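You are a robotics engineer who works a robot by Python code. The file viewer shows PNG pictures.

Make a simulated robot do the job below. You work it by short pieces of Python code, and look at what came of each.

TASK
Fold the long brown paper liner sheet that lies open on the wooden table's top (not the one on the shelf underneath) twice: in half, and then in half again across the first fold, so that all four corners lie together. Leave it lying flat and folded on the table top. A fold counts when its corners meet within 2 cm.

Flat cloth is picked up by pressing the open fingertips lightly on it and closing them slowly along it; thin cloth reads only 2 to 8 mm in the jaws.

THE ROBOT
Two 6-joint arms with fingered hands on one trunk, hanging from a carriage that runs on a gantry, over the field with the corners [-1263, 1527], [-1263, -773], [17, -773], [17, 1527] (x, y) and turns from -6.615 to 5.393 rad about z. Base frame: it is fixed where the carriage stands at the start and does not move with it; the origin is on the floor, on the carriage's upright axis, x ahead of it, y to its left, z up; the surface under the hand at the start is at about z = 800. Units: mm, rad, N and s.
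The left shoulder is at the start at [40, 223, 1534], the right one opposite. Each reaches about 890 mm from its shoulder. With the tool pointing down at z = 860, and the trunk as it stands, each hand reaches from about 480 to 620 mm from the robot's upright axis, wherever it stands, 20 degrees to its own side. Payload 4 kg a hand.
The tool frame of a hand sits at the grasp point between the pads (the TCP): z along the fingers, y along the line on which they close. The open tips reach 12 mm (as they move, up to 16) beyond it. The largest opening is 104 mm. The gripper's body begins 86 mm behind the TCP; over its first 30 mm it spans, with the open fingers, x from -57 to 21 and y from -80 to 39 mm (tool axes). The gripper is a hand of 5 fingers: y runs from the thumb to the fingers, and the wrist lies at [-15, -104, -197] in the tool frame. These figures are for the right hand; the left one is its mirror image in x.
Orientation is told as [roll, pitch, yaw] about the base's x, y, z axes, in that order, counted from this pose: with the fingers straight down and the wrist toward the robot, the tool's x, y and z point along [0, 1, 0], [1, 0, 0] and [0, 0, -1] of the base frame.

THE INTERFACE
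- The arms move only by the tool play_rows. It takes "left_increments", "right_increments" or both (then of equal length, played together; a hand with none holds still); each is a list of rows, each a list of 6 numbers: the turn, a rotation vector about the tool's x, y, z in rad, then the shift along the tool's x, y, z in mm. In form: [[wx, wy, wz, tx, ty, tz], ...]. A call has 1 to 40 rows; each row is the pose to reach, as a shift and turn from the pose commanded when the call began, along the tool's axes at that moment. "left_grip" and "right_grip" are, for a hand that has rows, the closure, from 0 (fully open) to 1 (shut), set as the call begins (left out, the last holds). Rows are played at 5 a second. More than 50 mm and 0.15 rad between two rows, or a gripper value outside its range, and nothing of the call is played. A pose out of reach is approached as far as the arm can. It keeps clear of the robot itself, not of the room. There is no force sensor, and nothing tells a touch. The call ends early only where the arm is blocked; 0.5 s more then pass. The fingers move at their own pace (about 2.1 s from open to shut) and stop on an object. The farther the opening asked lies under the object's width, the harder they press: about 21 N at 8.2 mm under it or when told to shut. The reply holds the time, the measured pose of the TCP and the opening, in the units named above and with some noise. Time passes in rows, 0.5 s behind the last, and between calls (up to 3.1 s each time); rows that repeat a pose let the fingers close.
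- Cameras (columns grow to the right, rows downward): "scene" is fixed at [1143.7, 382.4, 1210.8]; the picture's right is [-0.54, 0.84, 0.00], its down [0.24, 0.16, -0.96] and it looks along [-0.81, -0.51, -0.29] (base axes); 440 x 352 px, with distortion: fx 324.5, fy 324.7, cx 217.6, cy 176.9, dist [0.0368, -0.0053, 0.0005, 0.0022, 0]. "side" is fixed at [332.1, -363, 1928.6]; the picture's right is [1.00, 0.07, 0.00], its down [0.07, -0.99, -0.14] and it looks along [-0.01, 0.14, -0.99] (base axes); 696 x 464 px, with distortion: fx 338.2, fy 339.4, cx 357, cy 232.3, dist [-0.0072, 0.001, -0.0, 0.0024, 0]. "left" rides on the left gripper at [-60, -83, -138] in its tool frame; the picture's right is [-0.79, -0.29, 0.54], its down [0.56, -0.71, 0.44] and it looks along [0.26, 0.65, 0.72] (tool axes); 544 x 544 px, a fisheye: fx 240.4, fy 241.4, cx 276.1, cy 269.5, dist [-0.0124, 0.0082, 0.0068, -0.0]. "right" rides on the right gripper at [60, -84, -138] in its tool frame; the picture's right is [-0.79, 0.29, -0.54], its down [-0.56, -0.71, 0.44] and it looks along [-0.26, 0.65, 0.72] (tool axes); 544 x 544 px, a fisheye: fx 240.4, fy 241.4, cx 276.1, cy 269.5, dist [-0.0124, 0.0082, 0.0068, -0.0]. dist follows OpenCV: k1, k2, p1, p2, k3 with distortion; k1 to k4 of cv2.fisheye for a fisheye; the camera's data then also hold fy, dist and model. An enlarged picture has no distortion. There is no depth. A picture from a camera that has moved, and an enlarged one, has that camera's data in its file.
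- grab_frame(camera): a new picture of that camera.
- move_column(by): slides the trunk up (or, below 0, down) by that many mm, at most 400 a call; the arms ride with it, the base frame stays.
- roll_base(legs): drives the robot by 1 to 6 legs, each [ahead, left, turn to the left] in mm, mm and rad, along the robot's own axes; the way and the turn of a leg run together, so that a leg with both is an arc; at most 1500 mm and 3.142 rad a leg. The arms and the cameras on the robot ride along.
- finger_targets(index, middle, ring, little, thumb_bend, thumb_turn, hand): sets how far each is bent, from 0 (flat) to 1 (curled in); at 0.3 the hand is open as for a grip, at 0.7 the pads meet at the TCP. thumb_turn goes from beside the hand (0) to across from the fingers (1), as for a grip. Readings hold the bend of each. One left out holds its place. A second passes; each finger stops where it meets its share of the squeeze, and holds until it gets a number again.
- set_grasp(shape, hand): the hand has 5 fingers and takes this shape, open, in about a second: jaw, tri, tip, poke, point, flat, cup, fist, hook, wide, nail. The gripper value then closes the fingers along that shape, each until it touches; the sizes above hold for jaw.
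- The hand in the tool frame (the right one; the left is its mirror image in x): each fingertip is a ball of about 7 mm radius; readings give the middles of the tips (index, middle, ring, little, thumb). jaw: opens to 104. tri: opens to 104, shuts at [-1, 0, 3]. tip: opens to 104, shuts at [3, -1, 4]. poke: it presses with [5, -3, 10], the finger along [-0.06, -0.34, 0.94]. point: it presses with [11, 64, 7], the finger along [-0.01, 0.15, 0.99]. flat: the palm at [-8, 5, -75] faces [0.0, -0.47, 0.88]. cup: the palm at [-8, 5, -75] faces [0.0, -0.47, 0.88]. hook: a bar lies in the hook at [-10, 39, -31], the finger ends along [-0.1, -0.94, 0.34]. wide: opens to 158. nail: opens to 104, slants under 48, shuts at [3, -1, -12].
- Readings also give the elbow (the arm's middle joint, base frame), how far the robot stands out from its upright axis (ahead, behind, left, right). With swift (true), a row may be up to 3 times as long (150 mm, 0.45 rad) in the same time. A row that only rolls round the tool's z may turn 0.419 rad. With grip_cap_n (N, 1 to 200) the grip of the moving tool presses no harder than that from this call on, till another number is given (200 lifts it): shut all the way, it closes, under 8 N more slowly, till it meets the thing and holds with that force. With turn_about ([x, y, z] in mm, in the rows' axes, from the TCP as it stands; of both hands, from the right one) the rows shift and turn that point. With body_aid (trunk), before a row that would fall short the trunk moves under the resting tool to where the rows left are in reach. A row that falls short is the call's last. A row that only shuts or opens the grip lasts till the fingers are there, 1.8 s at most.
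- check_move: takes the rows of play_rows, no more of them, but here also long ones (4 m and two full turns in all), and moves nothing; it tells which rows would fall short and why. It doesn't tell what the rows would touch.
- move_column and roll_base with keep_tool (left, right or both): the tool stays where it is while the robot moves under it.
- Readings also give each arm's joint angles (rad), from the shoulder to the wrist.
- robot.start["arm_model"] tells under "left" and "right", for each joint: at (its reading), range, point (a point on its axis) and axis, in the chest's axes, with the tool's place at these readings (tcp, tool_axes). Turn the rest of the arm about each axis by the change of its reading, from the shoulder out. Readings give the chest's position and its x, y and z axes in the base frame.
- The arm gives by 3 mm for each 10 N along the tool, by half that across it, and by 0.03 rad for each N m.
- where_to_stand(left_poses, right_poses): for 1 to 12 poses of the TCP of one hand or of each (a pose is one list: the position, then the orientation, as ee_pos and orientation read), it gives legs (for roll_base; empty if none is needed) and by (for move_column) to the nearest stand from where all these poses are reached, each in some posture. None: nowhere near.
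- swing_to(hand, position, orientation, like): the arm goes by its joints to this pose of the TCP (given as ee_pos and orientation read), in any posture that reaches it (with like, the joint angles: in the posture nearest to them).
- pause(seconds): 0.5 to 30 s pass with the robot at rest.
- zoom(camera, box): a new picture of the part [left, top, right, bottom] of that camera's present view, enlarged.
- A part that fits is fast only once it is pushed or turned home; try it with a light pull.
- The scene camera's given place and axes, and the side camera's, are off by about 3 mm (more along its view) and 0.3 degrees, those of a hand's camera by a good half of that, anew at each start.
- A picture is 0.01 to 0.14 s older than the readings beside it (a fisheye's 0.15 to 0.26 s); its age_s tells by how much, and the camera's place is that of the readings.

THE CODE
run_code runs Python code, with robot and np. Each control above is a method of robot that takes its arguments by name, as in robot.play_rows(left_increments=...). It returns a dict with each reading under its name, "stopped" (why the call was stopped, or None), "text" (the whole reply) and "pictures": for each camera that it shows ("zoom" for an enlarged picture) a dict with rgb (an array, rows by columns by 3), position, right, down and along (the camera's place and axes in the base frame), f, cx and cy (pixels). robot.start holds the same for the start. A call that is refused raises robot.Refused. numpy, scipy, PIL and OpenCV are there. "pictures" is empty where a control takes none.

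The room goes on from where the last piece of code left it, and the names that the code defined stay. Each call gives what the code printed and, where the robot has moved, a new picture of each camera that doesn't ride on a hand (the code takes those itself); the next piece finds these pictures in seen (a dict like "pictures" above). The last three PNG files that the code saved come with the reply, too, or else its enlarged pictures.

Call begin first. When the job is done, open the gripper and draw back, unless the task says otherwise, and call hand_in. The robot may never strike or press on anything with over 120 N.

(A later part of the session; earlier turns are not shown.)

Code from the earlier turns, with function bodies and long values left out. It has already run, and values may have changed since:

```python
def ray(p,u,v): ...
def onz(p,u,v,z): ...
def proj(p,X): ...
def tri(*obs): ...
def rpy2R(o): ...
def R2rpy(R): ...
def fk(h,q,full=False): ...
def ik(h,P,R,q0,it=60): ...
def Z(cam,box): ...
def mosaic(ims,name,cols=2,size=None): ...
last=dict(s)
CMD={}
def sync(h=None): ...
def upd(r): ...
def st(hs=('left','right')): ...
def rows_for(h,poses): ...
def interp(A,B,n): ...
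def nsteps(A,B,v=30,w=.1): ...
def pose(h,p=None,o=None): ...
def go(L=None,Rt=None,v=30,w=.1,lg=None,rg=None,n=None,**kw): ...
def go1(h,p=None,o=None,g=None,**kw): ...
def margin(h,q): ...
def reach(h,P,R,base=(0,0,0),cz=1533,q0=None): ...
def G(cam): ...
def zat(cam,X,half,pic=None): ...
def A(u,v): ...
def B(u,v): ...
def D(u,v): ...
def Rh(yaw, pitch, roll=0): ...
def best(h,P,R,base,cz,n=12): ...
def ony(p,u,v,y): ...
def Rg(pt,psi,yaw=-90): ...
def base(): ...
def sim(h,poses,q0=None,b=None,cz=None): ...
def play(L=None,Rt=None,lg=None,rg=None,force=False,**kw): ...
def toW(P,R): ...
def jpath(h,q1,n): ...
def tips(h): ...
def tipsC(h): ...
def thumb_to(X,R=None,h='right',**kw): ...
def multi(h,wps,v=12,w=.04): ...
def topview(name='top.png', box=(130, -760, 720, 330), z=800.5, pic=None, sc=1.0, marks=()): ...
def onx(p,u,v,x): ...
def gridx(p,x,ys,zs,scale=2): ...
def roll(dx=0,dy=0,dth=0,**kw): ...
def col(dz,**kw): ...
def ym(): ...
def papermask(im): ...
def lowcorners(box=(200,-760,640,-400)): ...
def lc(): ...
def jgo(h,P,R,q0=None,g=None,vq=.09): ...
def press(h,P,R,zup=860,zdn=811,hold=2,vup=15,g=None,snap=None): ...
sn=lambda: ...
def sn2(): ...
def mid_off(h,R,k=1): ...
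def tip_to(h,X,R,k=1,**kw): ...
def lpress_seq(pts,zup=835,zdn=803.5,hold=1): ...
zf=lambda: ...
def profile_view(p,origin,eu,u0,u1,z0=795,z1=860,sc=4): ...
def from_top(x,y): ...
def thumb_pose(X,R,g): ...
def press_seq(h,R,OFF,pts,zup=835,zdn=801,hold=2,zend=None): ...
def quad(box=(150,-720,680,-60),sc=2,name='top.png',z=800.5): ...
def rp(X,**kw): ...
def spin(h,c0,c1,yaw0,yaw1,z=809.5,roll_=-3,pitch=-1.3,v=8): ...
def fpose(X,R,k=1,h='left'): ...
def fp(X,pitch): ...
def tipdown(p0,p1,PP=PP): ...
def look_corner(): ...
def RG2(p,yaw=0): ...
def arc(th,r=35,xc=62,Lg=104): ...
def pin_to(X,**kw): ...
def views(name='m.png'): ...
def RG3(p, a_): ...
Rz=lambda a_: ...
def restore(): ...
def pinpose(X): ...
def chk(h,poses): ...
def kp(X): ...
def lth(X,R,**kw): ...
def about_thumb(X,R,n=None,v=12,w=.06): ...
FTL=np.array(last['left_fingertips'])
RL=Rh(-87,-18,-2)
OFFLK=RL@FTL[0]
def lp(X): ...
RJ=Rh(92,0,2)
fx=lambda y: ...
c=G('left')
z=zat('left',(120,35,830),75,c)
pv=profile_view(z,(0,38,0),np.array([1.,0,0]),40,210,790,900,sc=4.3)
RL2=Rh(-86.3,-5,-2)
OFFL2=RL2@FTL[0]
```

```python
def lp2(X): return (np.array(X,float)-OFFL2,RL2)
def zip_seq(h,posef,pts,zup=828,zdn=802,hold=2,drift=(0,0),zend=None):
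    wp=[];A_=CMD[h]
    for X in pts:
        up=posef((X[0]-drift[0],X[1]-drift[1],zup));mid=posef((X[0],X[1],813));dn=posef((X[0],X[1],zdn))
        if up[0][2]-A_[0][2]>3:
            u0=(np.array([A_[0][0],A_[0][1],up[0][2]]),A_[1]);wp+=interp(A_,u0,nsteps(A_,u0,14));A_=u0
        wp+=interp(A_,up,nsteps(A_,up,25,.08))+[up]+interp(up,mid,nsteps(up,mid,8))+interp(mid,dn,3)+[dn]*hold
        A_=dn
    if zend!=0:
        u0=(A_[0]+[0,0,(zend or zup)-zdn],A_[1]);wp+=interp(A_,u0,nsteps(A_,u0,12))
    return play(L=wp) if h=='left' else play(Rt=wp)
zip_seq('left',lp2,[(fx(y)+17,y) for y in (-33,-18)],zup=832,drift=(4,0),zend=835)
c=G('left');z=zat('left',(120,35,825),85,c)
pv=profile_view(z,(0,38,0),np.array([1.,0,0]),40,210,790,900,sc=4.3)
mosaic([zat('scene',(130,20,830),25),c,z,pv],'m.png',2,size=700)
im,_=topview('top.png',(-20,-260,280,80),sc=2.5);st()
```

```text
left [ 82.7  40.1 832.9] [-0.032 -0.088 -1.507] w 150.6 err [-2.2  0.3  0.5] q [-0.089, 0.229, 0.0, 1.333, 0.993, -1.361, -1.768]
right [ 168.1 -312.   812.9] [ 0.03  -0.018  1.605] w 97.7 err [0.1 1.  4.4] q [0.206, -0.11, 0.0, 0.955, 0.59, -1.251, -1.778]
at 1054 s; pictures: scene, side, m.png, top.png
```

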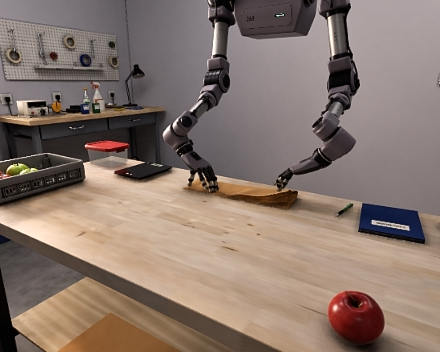

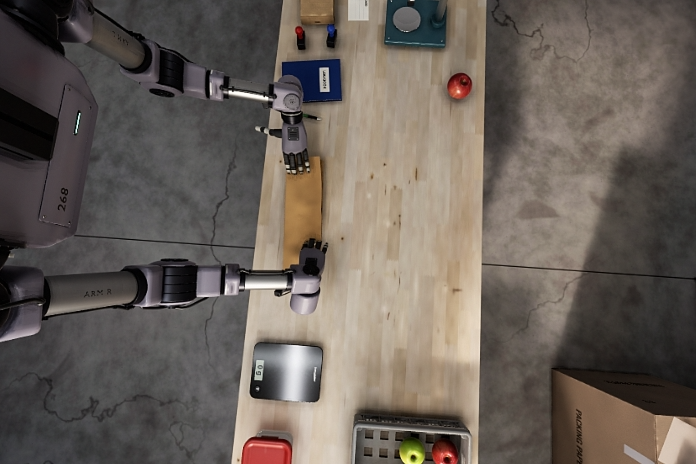

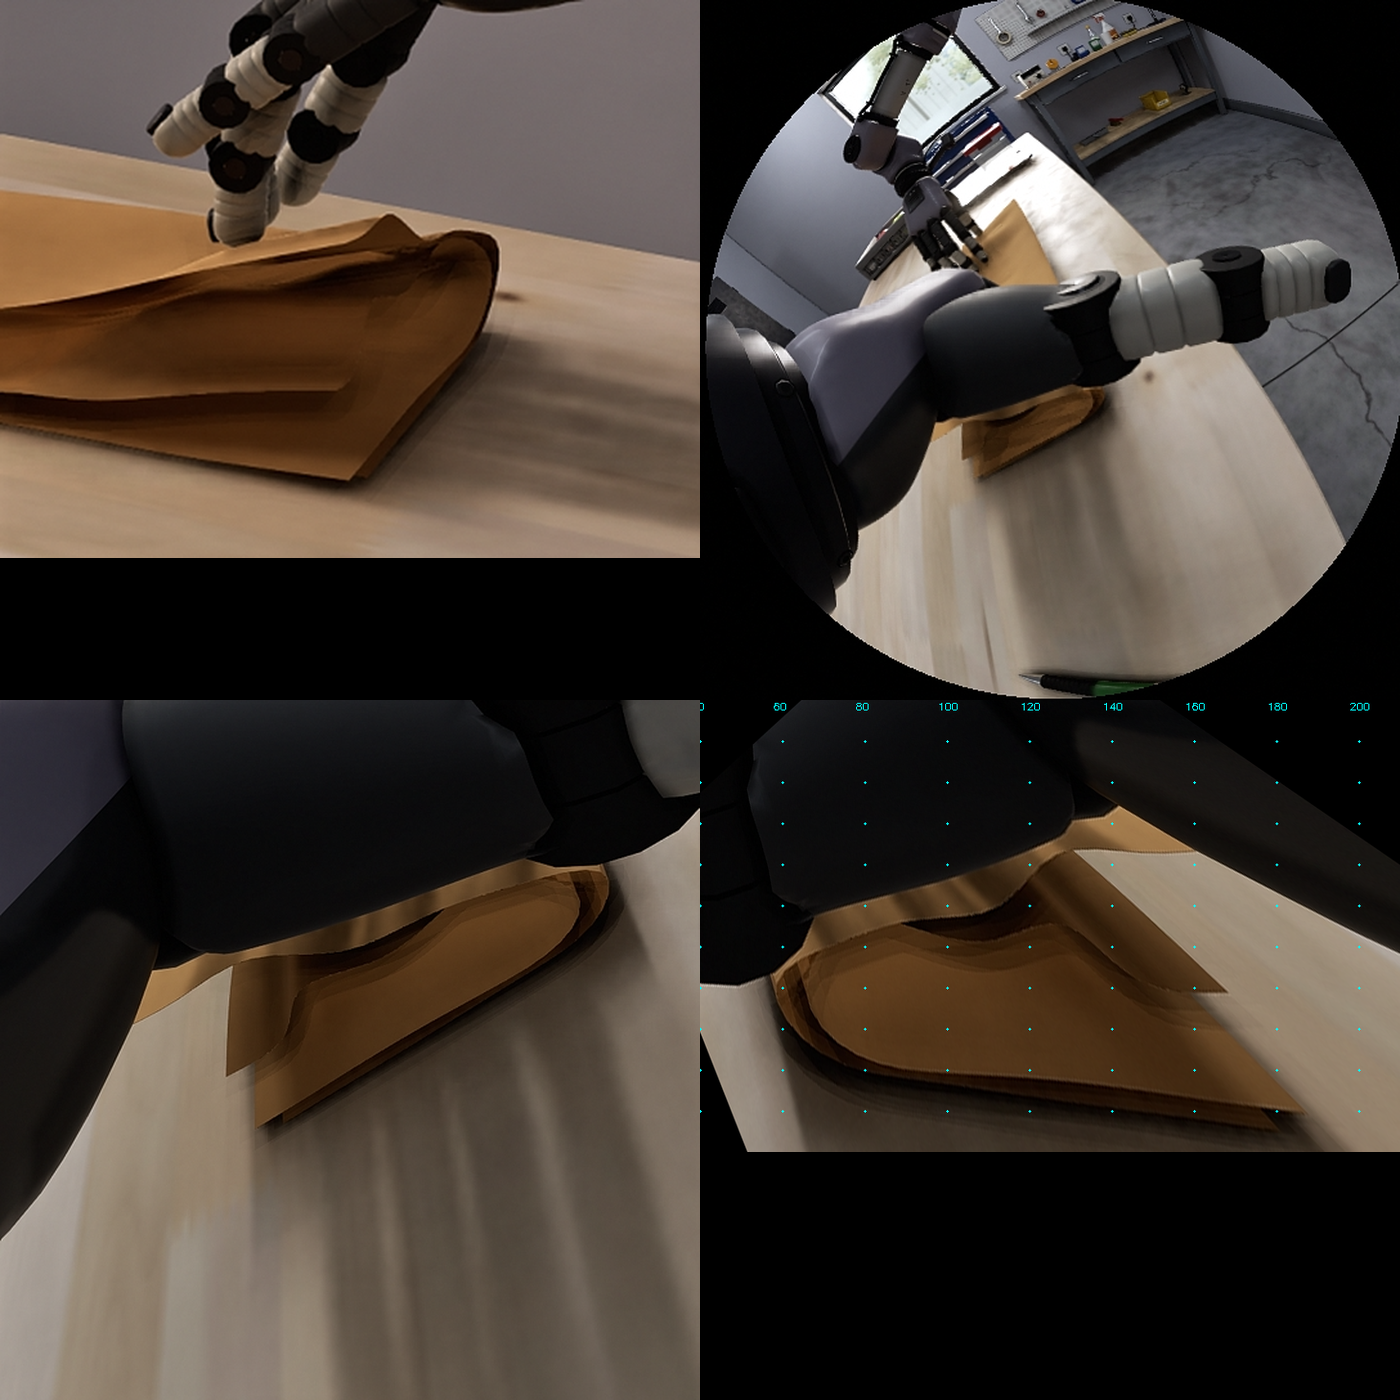

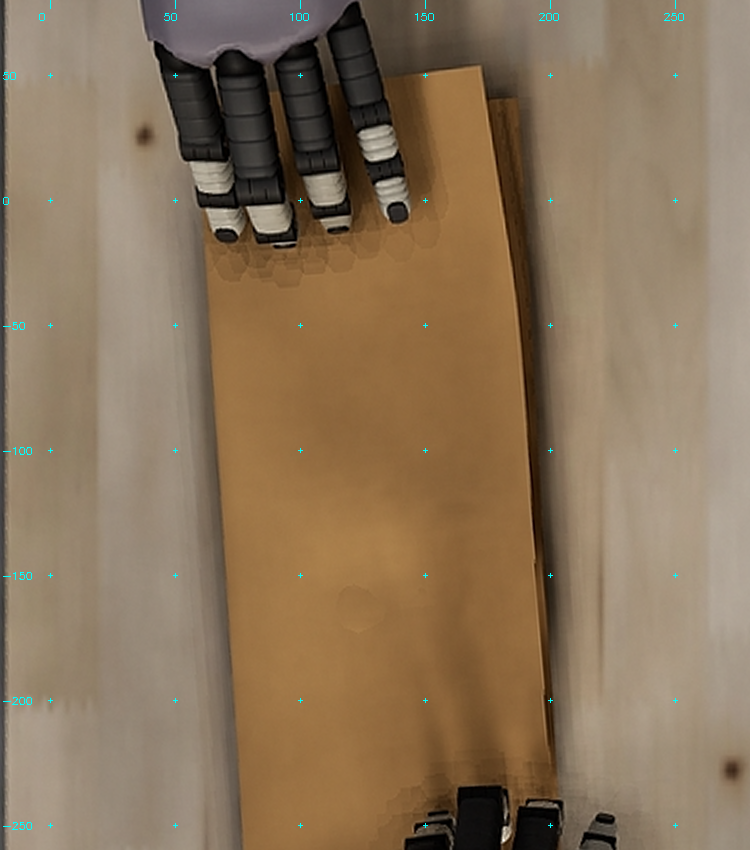

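```python
zip_seq('left',lp2,[(fx(y)+17,y) for y in (-3,12,25)],zup=832,drift=(3,0),zend=835)
play(L=multi('left',[lp2((85,30,875))],v=12))
c=G('left');z=zat('left',(120,35,825),85,c)
pv=profile_view(z,(0,38,0),np.array([1.,0,0]),40,210,790,900,sc=4.3)
mosaic([zat('scene',(130,20,830),25),zat('scene',(120,-130,830),60),z,pv],'m.png',2,size=700)
im,_=topview('top.png',(-20,-260,280,80),sc=2.5);st()
```

```text
left [ 88.3  87.7 873.6] [-0.032 -0.088 -1.507] w 150.6 err [-3.3 -0.1  1.2] q [-0.117, 0.37, 0.0, 1.445, 1.121, -1.419, -1.7]
right [ 168.  -311.7  812.6] [ 0.03  -0.016  1.604] w 92.5 err [0.  1.3 4.1] q [0.206, -0.11, 0.0, 0.953, 0.586, -1.25, -1.777]
at 1066 s; pictures: scene, side, m.png, top.png
```

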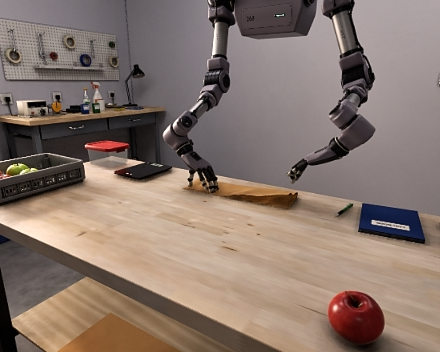

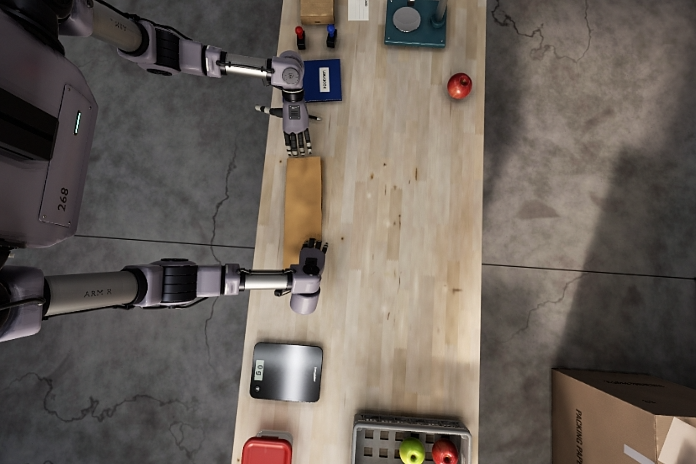

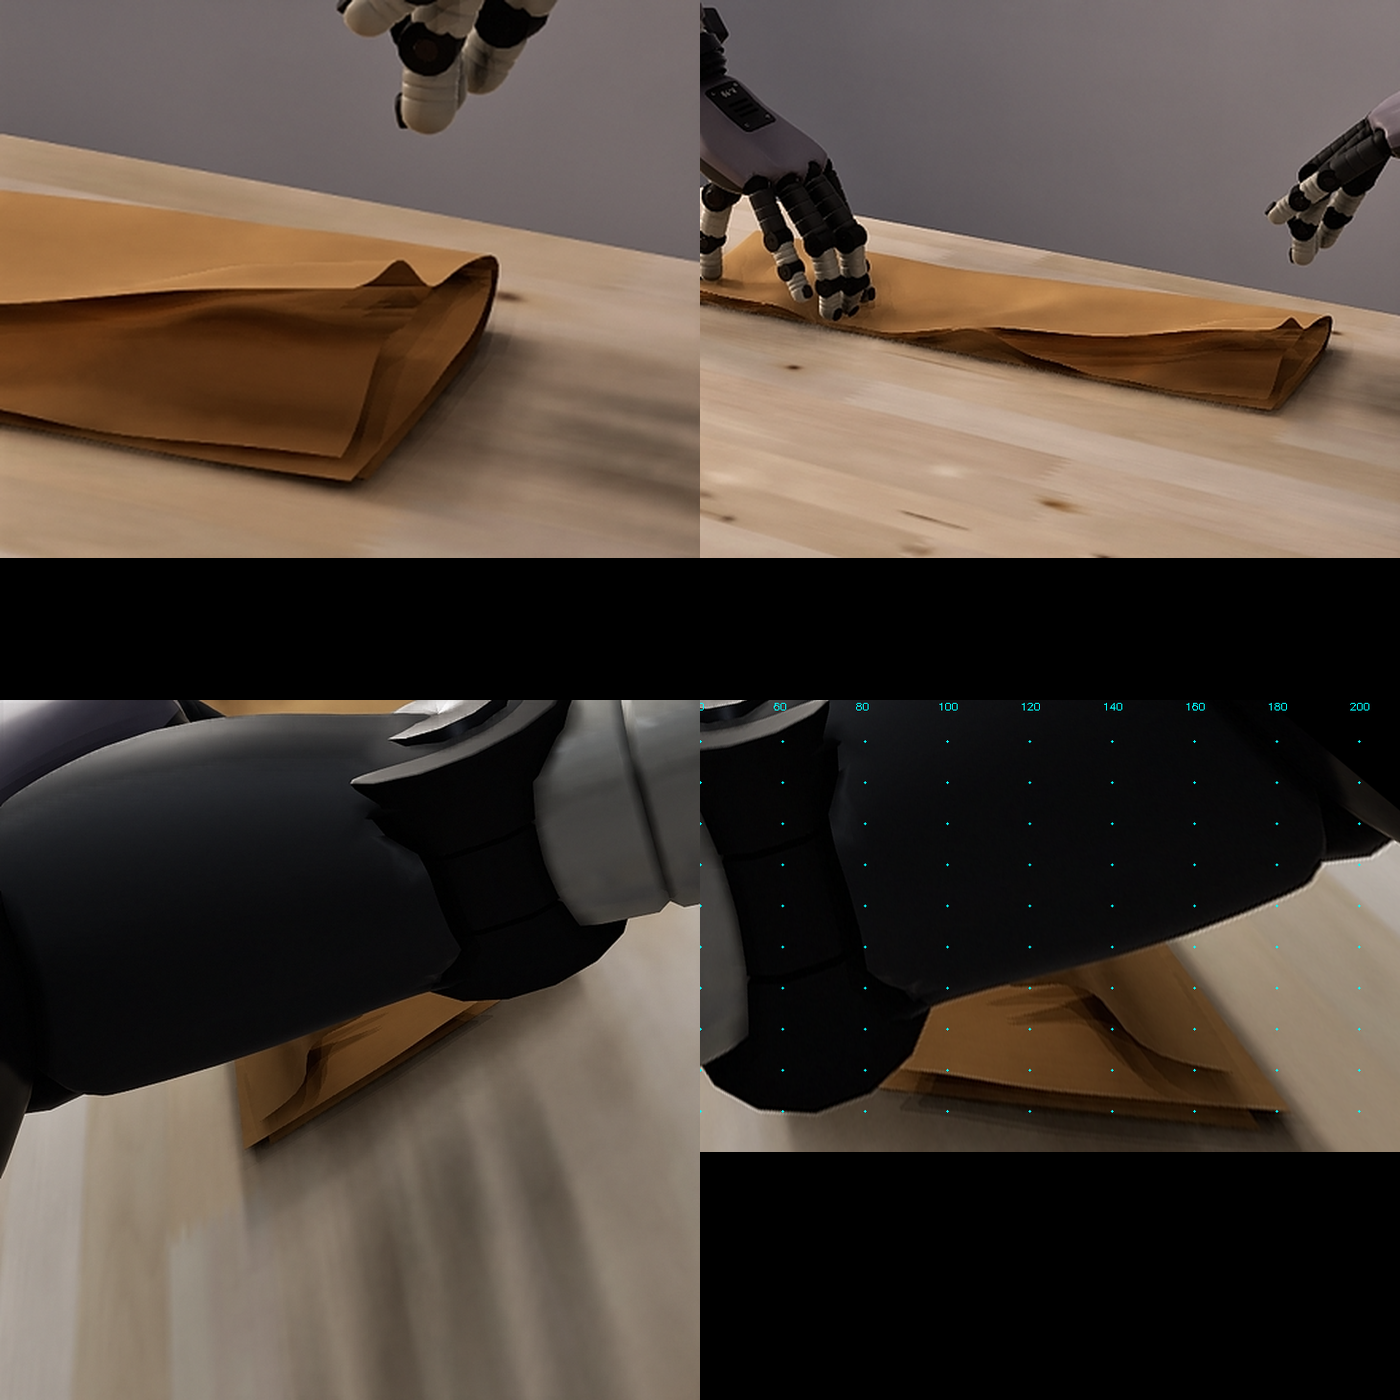

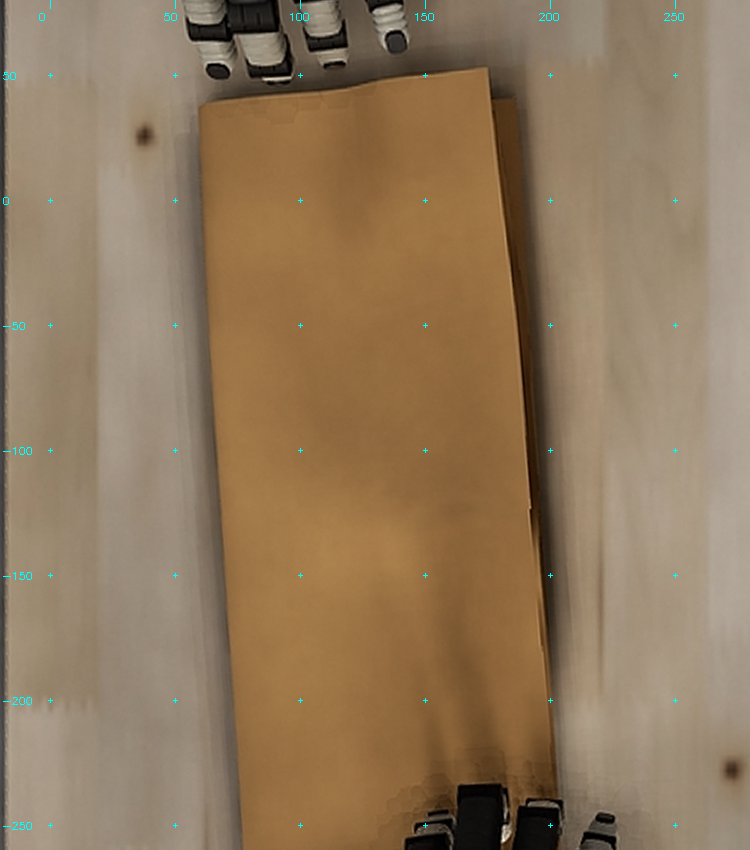

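```python
play(L=multi('left',[lp2((120,20,930))],v=25))
upd(robot.set_grasp(shape='jaw',hand='left'))
b_,cz=base()
for Pv,Rv in [((160,70,875),Rh(-86,-25,0)),((160,60,875),Rh(-86,-35,0)),((160,80,885),Rh(-86,-35,0))]:
    q,e=reach('left',Pv,Rv,b_,cz,np.array(last['left_joint angles']));print(np.round(q,2),e)
```

```text
[ 0.26  0.37  0.    0.79  1.44 -1.54 -2.08] 0.00016484981472820724
[ 0.62  0.34  0.    0.04  1.43 -1.64 -2.5 ] 0.07115952940108126
[ 0.61  0.38  0.    0.08  1.44 -1.69 -2.47] 0.0743068575720781
at 1070 s; pictures: scene, side
```

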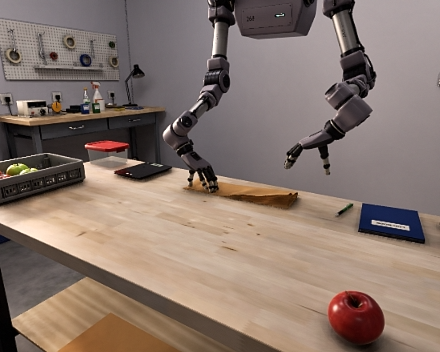

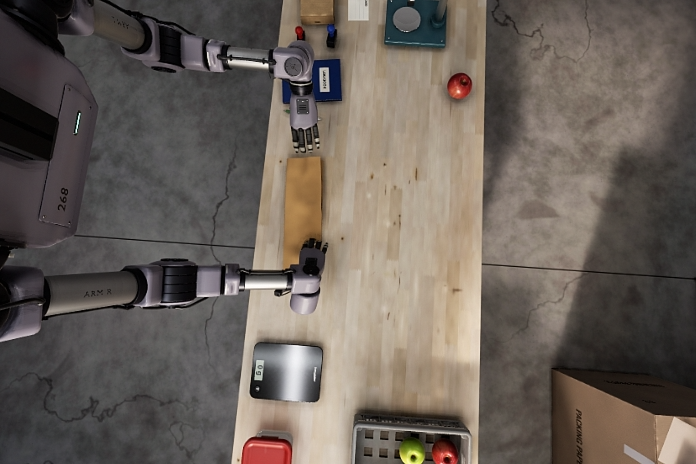

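```python
play(Rt=multi('right',[((168,-313,825),RJ)],v=6)+multi('right',[((168,-313,825),RJ)],v=6)[-1:])
play(Rt=multi('right',[((168,-330,880),Rh(92,-8,2)),((150,-470,960),Rh(92,-8,2))],v=25))
roll(0,70,keep_tool='left');col(-50,keep_tool='both');print(base());st()
Pv,Rv=np.array((175,105,872.)),Rh(-84,-35,0)
play(L=multi('left',[(Pv,Rv)],v=20,w=.08))
def endview(name='m.png',yy=38,xx=(40,210)):
    c=G('left');z=zat('left',(np.mean(xx),yy,825),80,c)
    pv=profile_view(z,(0,yy,0),np.array([1.,0,0]),xx[0],xx[1],790,890,sc=4.3)
    mosaic([zat('scene',(np.mean(xx)+10,yy-18,830),25),zat('scene',(np.mean(xx),yy-210,830),65),z,pv],name,2,size=730)
    print(c['position'],tips('left').round())
endview()
im,_=topview('top.png',(-20,-460,280,80),sc=2.5)
```

```text
((-208.8, -139.9, 0.005), 1475.2)
left [124.7  76.6 930.8] [-0.034 -0.088 -1.506] w 103.8 err [0. 0. 0.] q [-0.12, 0.237, 0.0, 1.854, 0.97, -1.632, -1.356]
right [ 147.1 -400.   961. ] [ 0.036 -0.142  1.603] w 102.5 err [0. 0. 0.] q [-0.042, 0.431, 0.0, 1.796, 1.229, -1.663, -1.386]
[ 97.6 245.9 937.1] [[169.  54. 902.]
 [190.  56. 902.]
 [211.  62. 904.]
 [232.  79. 912.]
 [170. 154. 834.]]
at 1082 s; pictures: scene, side, m.png, top.png
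```

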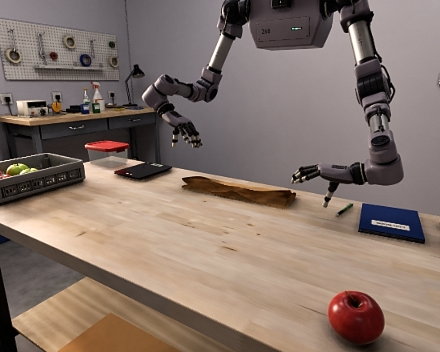

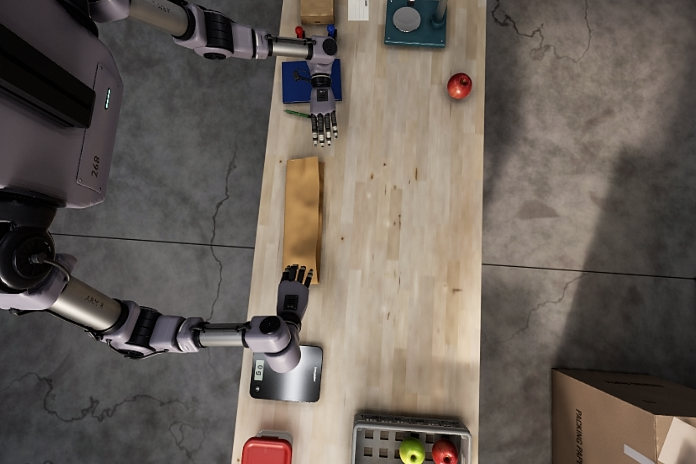

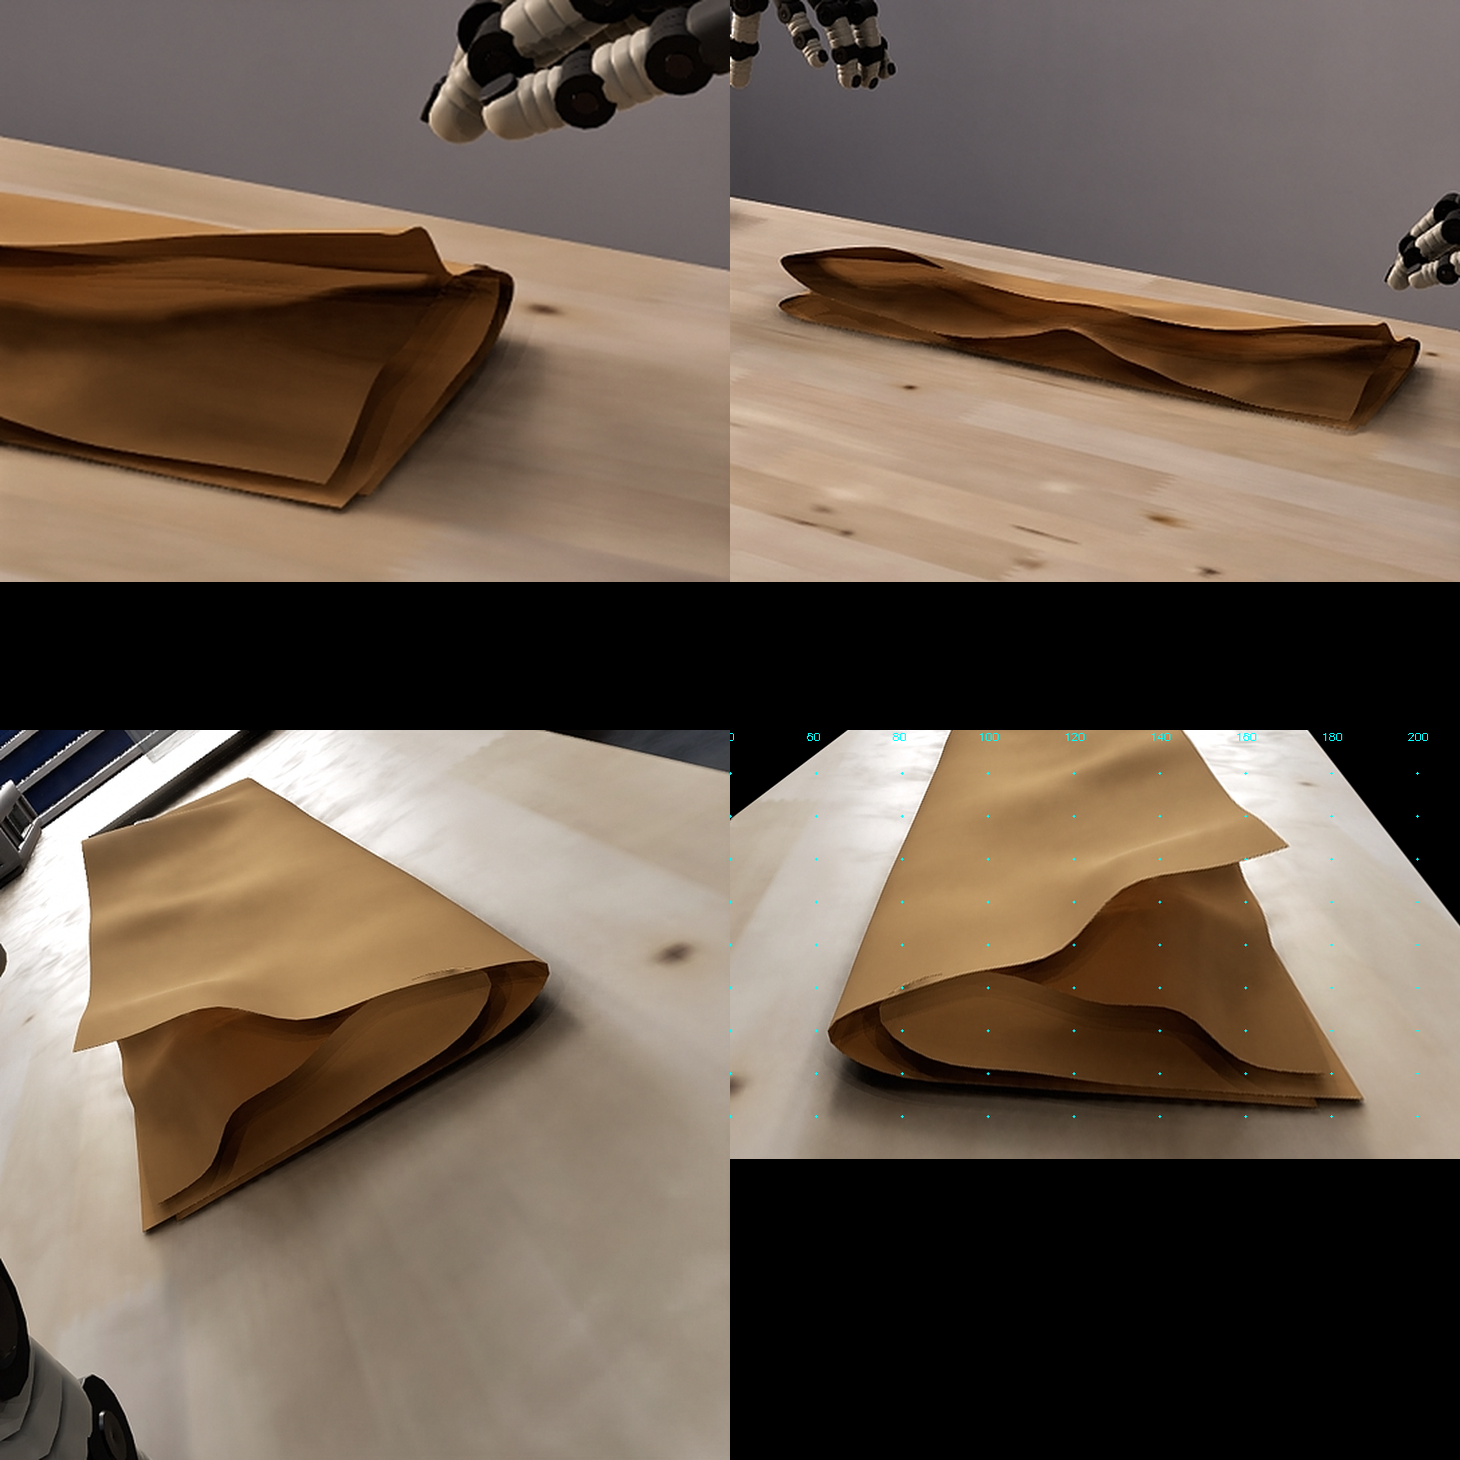

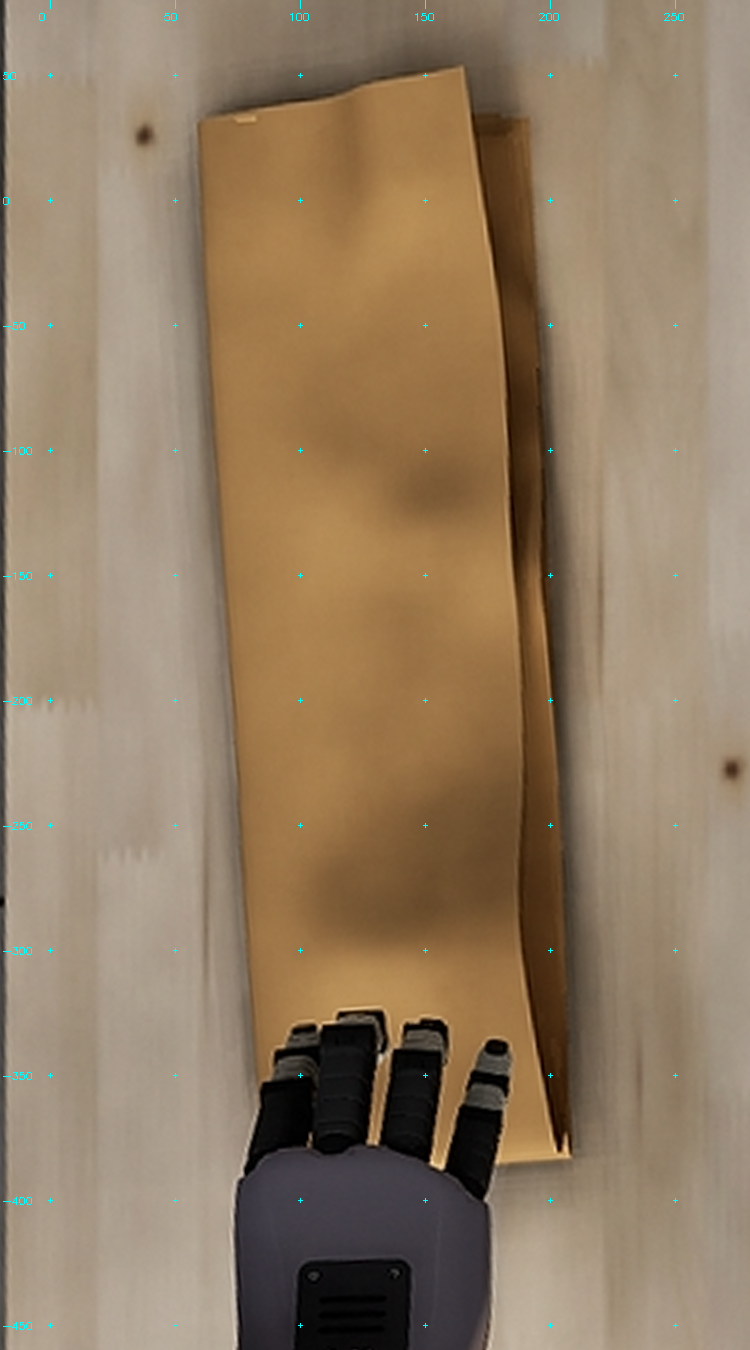

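```python
PV=(Pv.copy(),Rv.copy())
RC2=Rh(-86,6,-3)
play(L=multi('left',[((150,70,900),RC2)],v=20,w=.1),lg=.3)
upd(robot.pause(seconds=.5))
FL=np.array(last['left_fingertips']);OFFM=RC2@FL[1];print((FL@RC2.T-OFFM).round(1))
def lm(X): return (np.array(X,float)-OFFM,RC2)
play(L=multi('left',[lm((135,18,880))],v=20))
play(L=multi('left',[lm((135,18,815)),],v=8)+[lm((135,18,810)),lm((135,18,805))]+[lm((135,18,802))]*10)
c=G('left');z=zat('left',(125,32,810),90,c)
mosaic([zat('scene',(135,20,830),25),zat('scene',(125,-172,830),65),z,c],'m.png',2,size=730);print(tips('left').round(1))
```

```text
[[-20.7  -2.3   0.8]
 [  0.    0.    0. ]
 [ 19.8   0.3   2.7]
 [ 42.    2.3  15. ]
 [-16.7  85.4  10.9]]
[[116.8  15.8 809.5]
 [136.4  17.7 808.9]
 [156.1  17.  811.1]
 [178.2  19.1 823.5]
 [120.1 102.5 817.3]]
at 1089 s; pictures: scene, side, m.png
```

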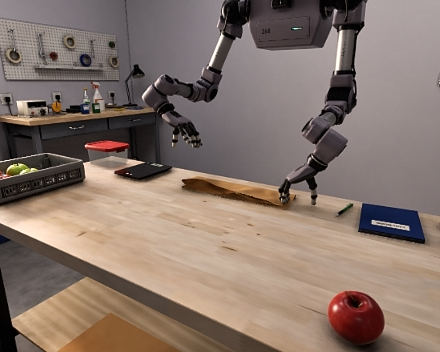

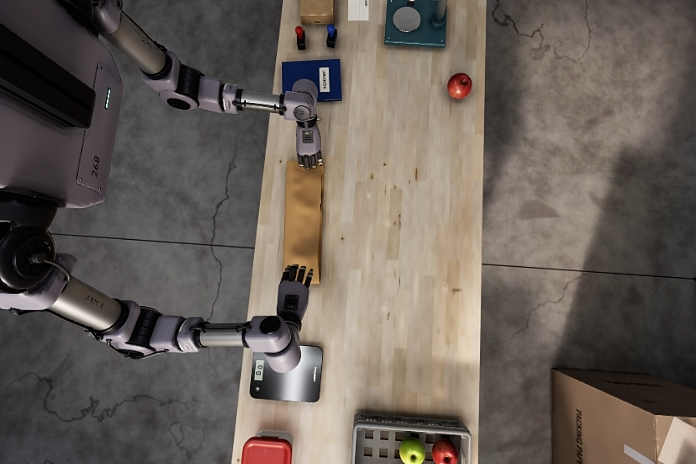

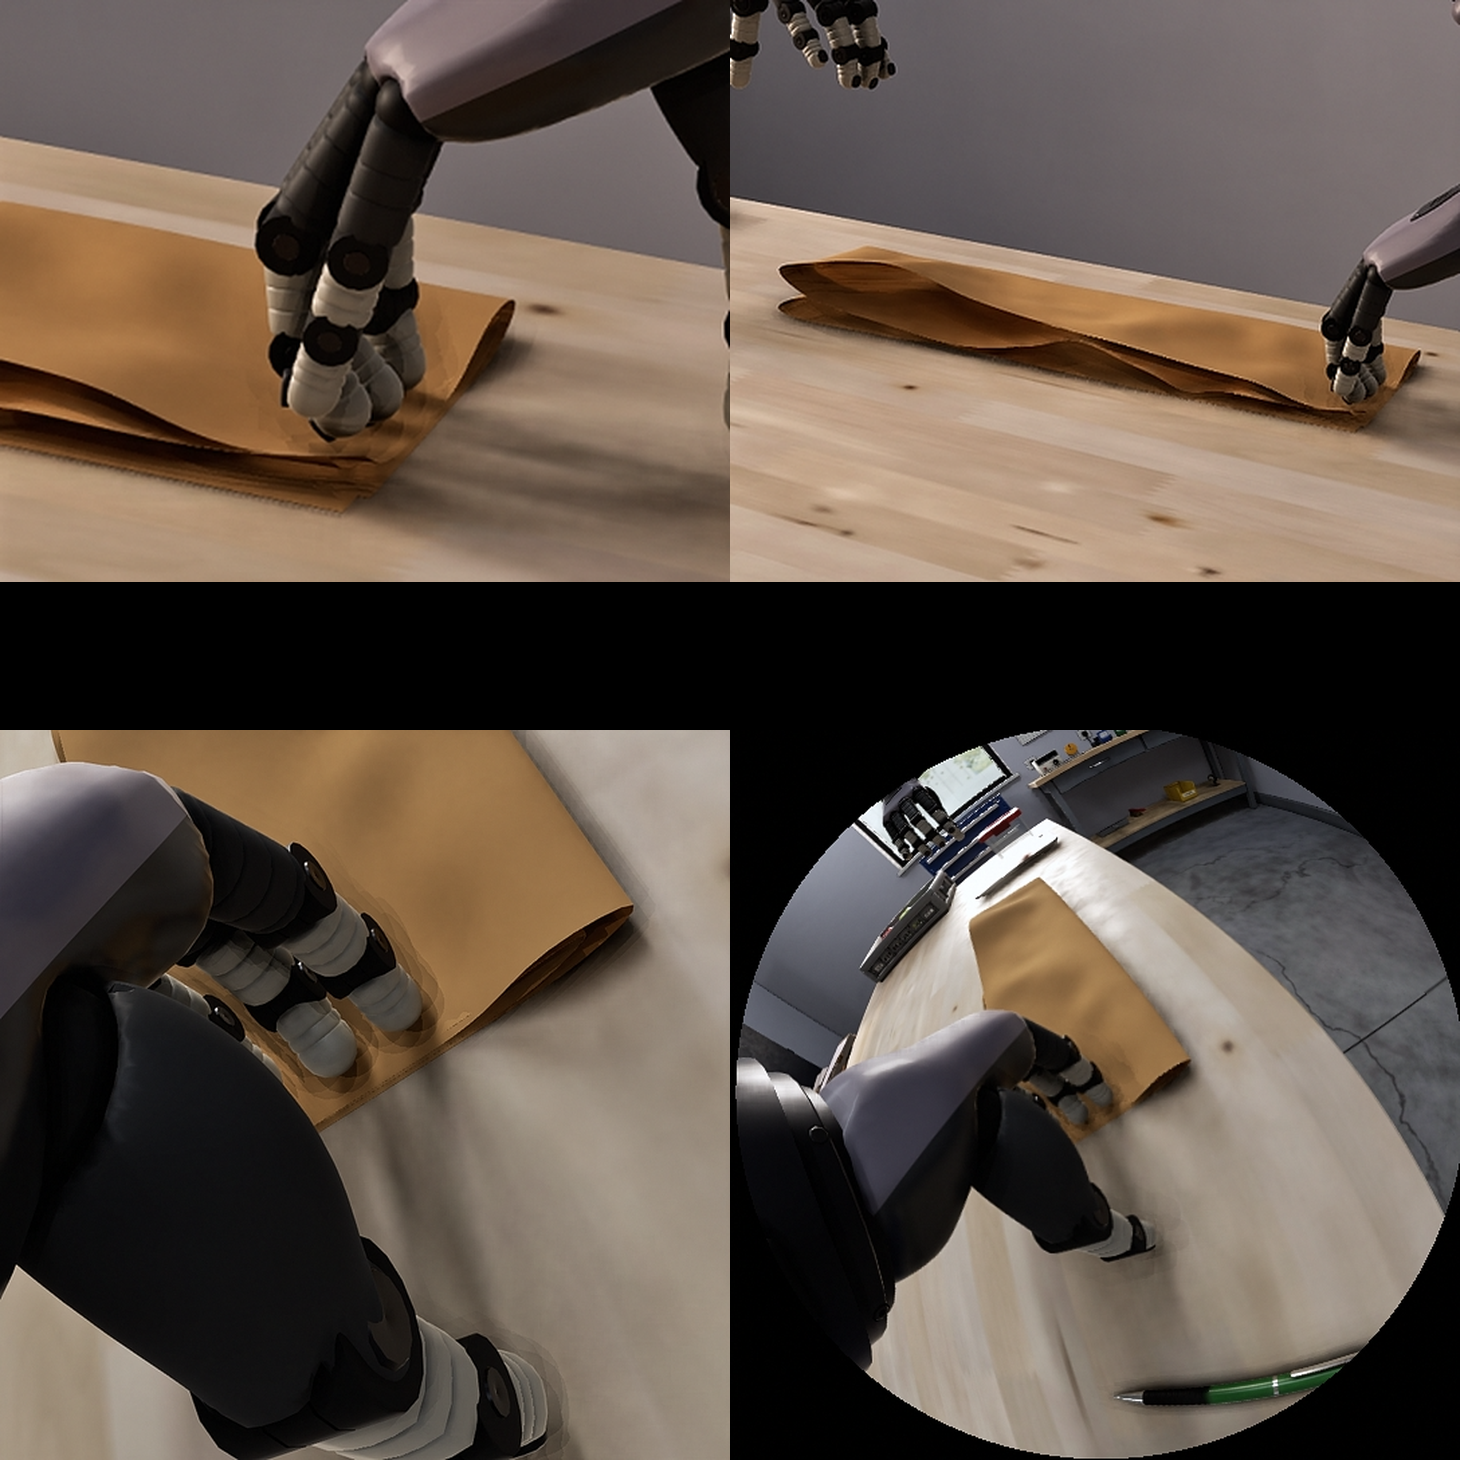

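```python
def toview():
    P,R=CMD['left']
    play(L=multi('left',[(np.array([P[0],P[1],max(P[2],880)]),R)],v=14))
    play(L=multi('left',[PV],v=25,w=.12))
toview();endview(yy=31)
```

```text
[ 97.9 247.4 936.4] [[171.  67. 894.]
 [189.  68. 893.]
 [210.  72. 897.]
 [230.  84. 907.]
 [171. 139. 844.]]
at 1092 s; pictures: scene, side, m.png
```

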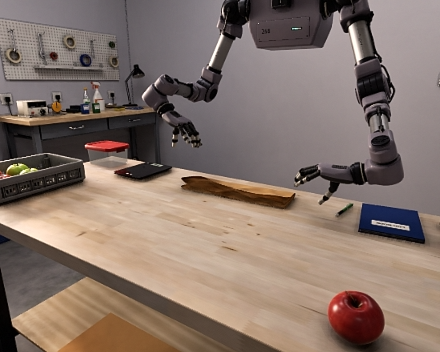

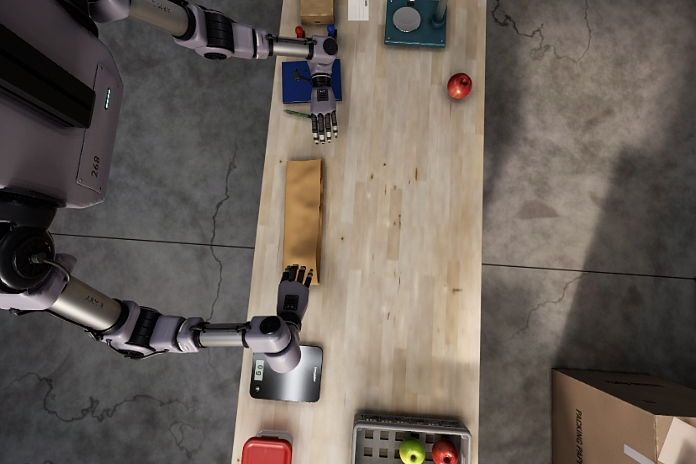

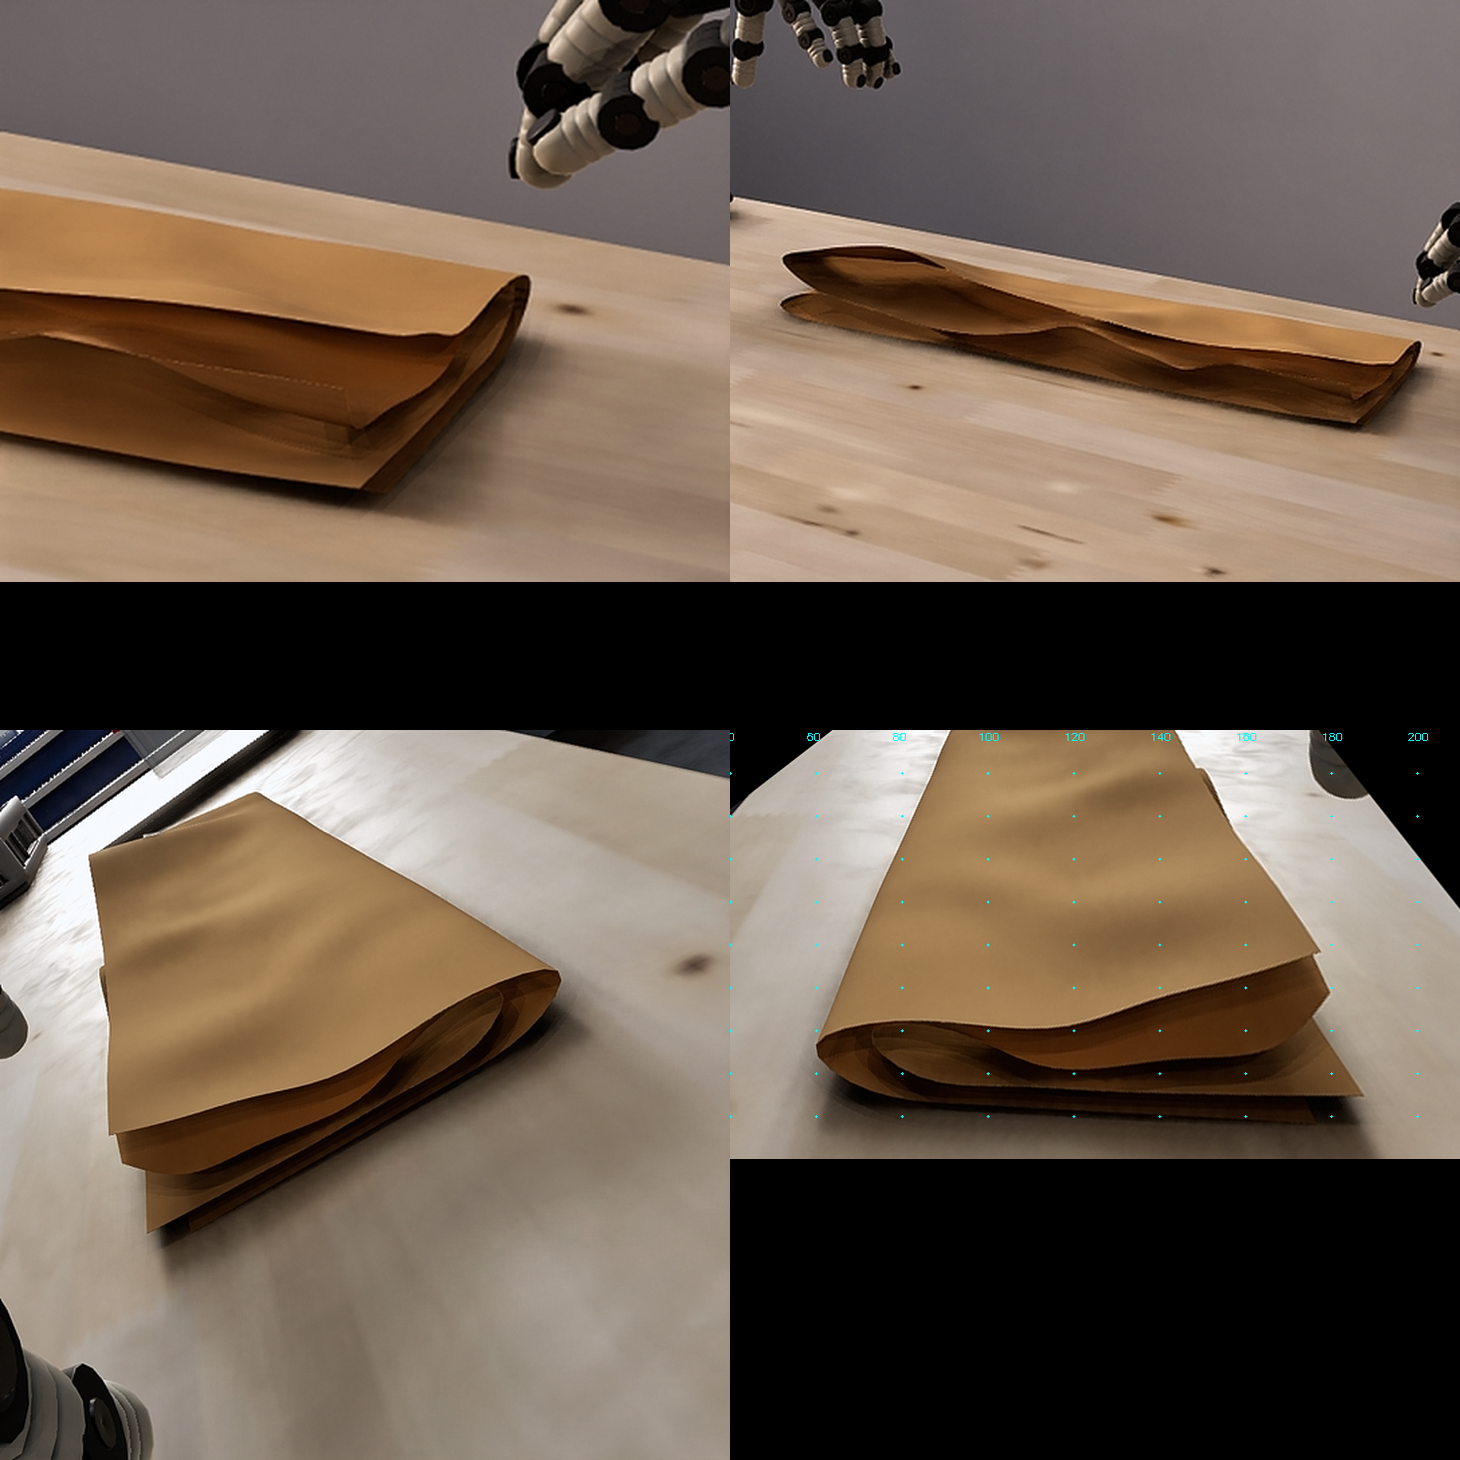

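```python
play(L=multi('left',[((150,50,890),RC2)],v=25,w=.12),lg=.72)
upd(robot.pause(seconds=1))
FL=np.array(last['left_fingertips']);print(FL)
for pt in (3,5):
  for ro in (-3,-5,-7):
    R=Rh(-86.5,pt,ro);o=R@FL[1];print(pt,ro,(FL@R.T-o).round(1).tolist())
im,_=topview('top.png',(-20,-460,280,80),sc=2.5)
```

```text
[[ -6.9  21.9   4. ]
 [ 10.2  22.4   3.5]
 [ 27.8  21.4   0.4]
 [ 47.8  23.2 -12. ]
 [  0.2 -21.8   2.9]]
3 -3 [[-17.1, -0.6, 0.4], [0.0, 0.0, 0.0], [17.7, 2.0, 2.2], [38.4, 0.8, 13.5], [-12.6, 43.4, 3.4]]
3 -5 [[-17.1, -0.6, 1.0], [-0.0, 0.0, 0.0], [17.7, 2.0, 1.6], [38.8, 0.9, 12.1], [-12.6, 43.4, 3.8]]
3 -7 [[-17.0, -0.6, 1.6], [0.0, 0.0, 0.0], [17.8, 2.0, 1.0], [39.2, 1.0, 10.7], [-12.5, 43.4, 4.1]]
5 -3 [[-17.1, -0.6, 0.4], [0.0, 0.0, 0.0], [17.7, 1.9, 2.3], [38.4, 0.4, 13.4], [-12.6, 43.2, 5.0]]
5 -5 [[-17.1, -0.6, 1.0], [0.0, 0.0, 0.0], [17.7, 1.9, 1.6], [38.8, 0.5, 12.0], [-12.6, 43.2, 5.3]]
5 -7 [[-17.0, -0.7, 1.6], [0.0, 0.0, 0.0], [17.8, 2.0, 1.0], [39.2, 0.7, 10.7], [-12.5, 43.2, 5.7]]
at 1095 s; pictures: scene, side, top.png
```

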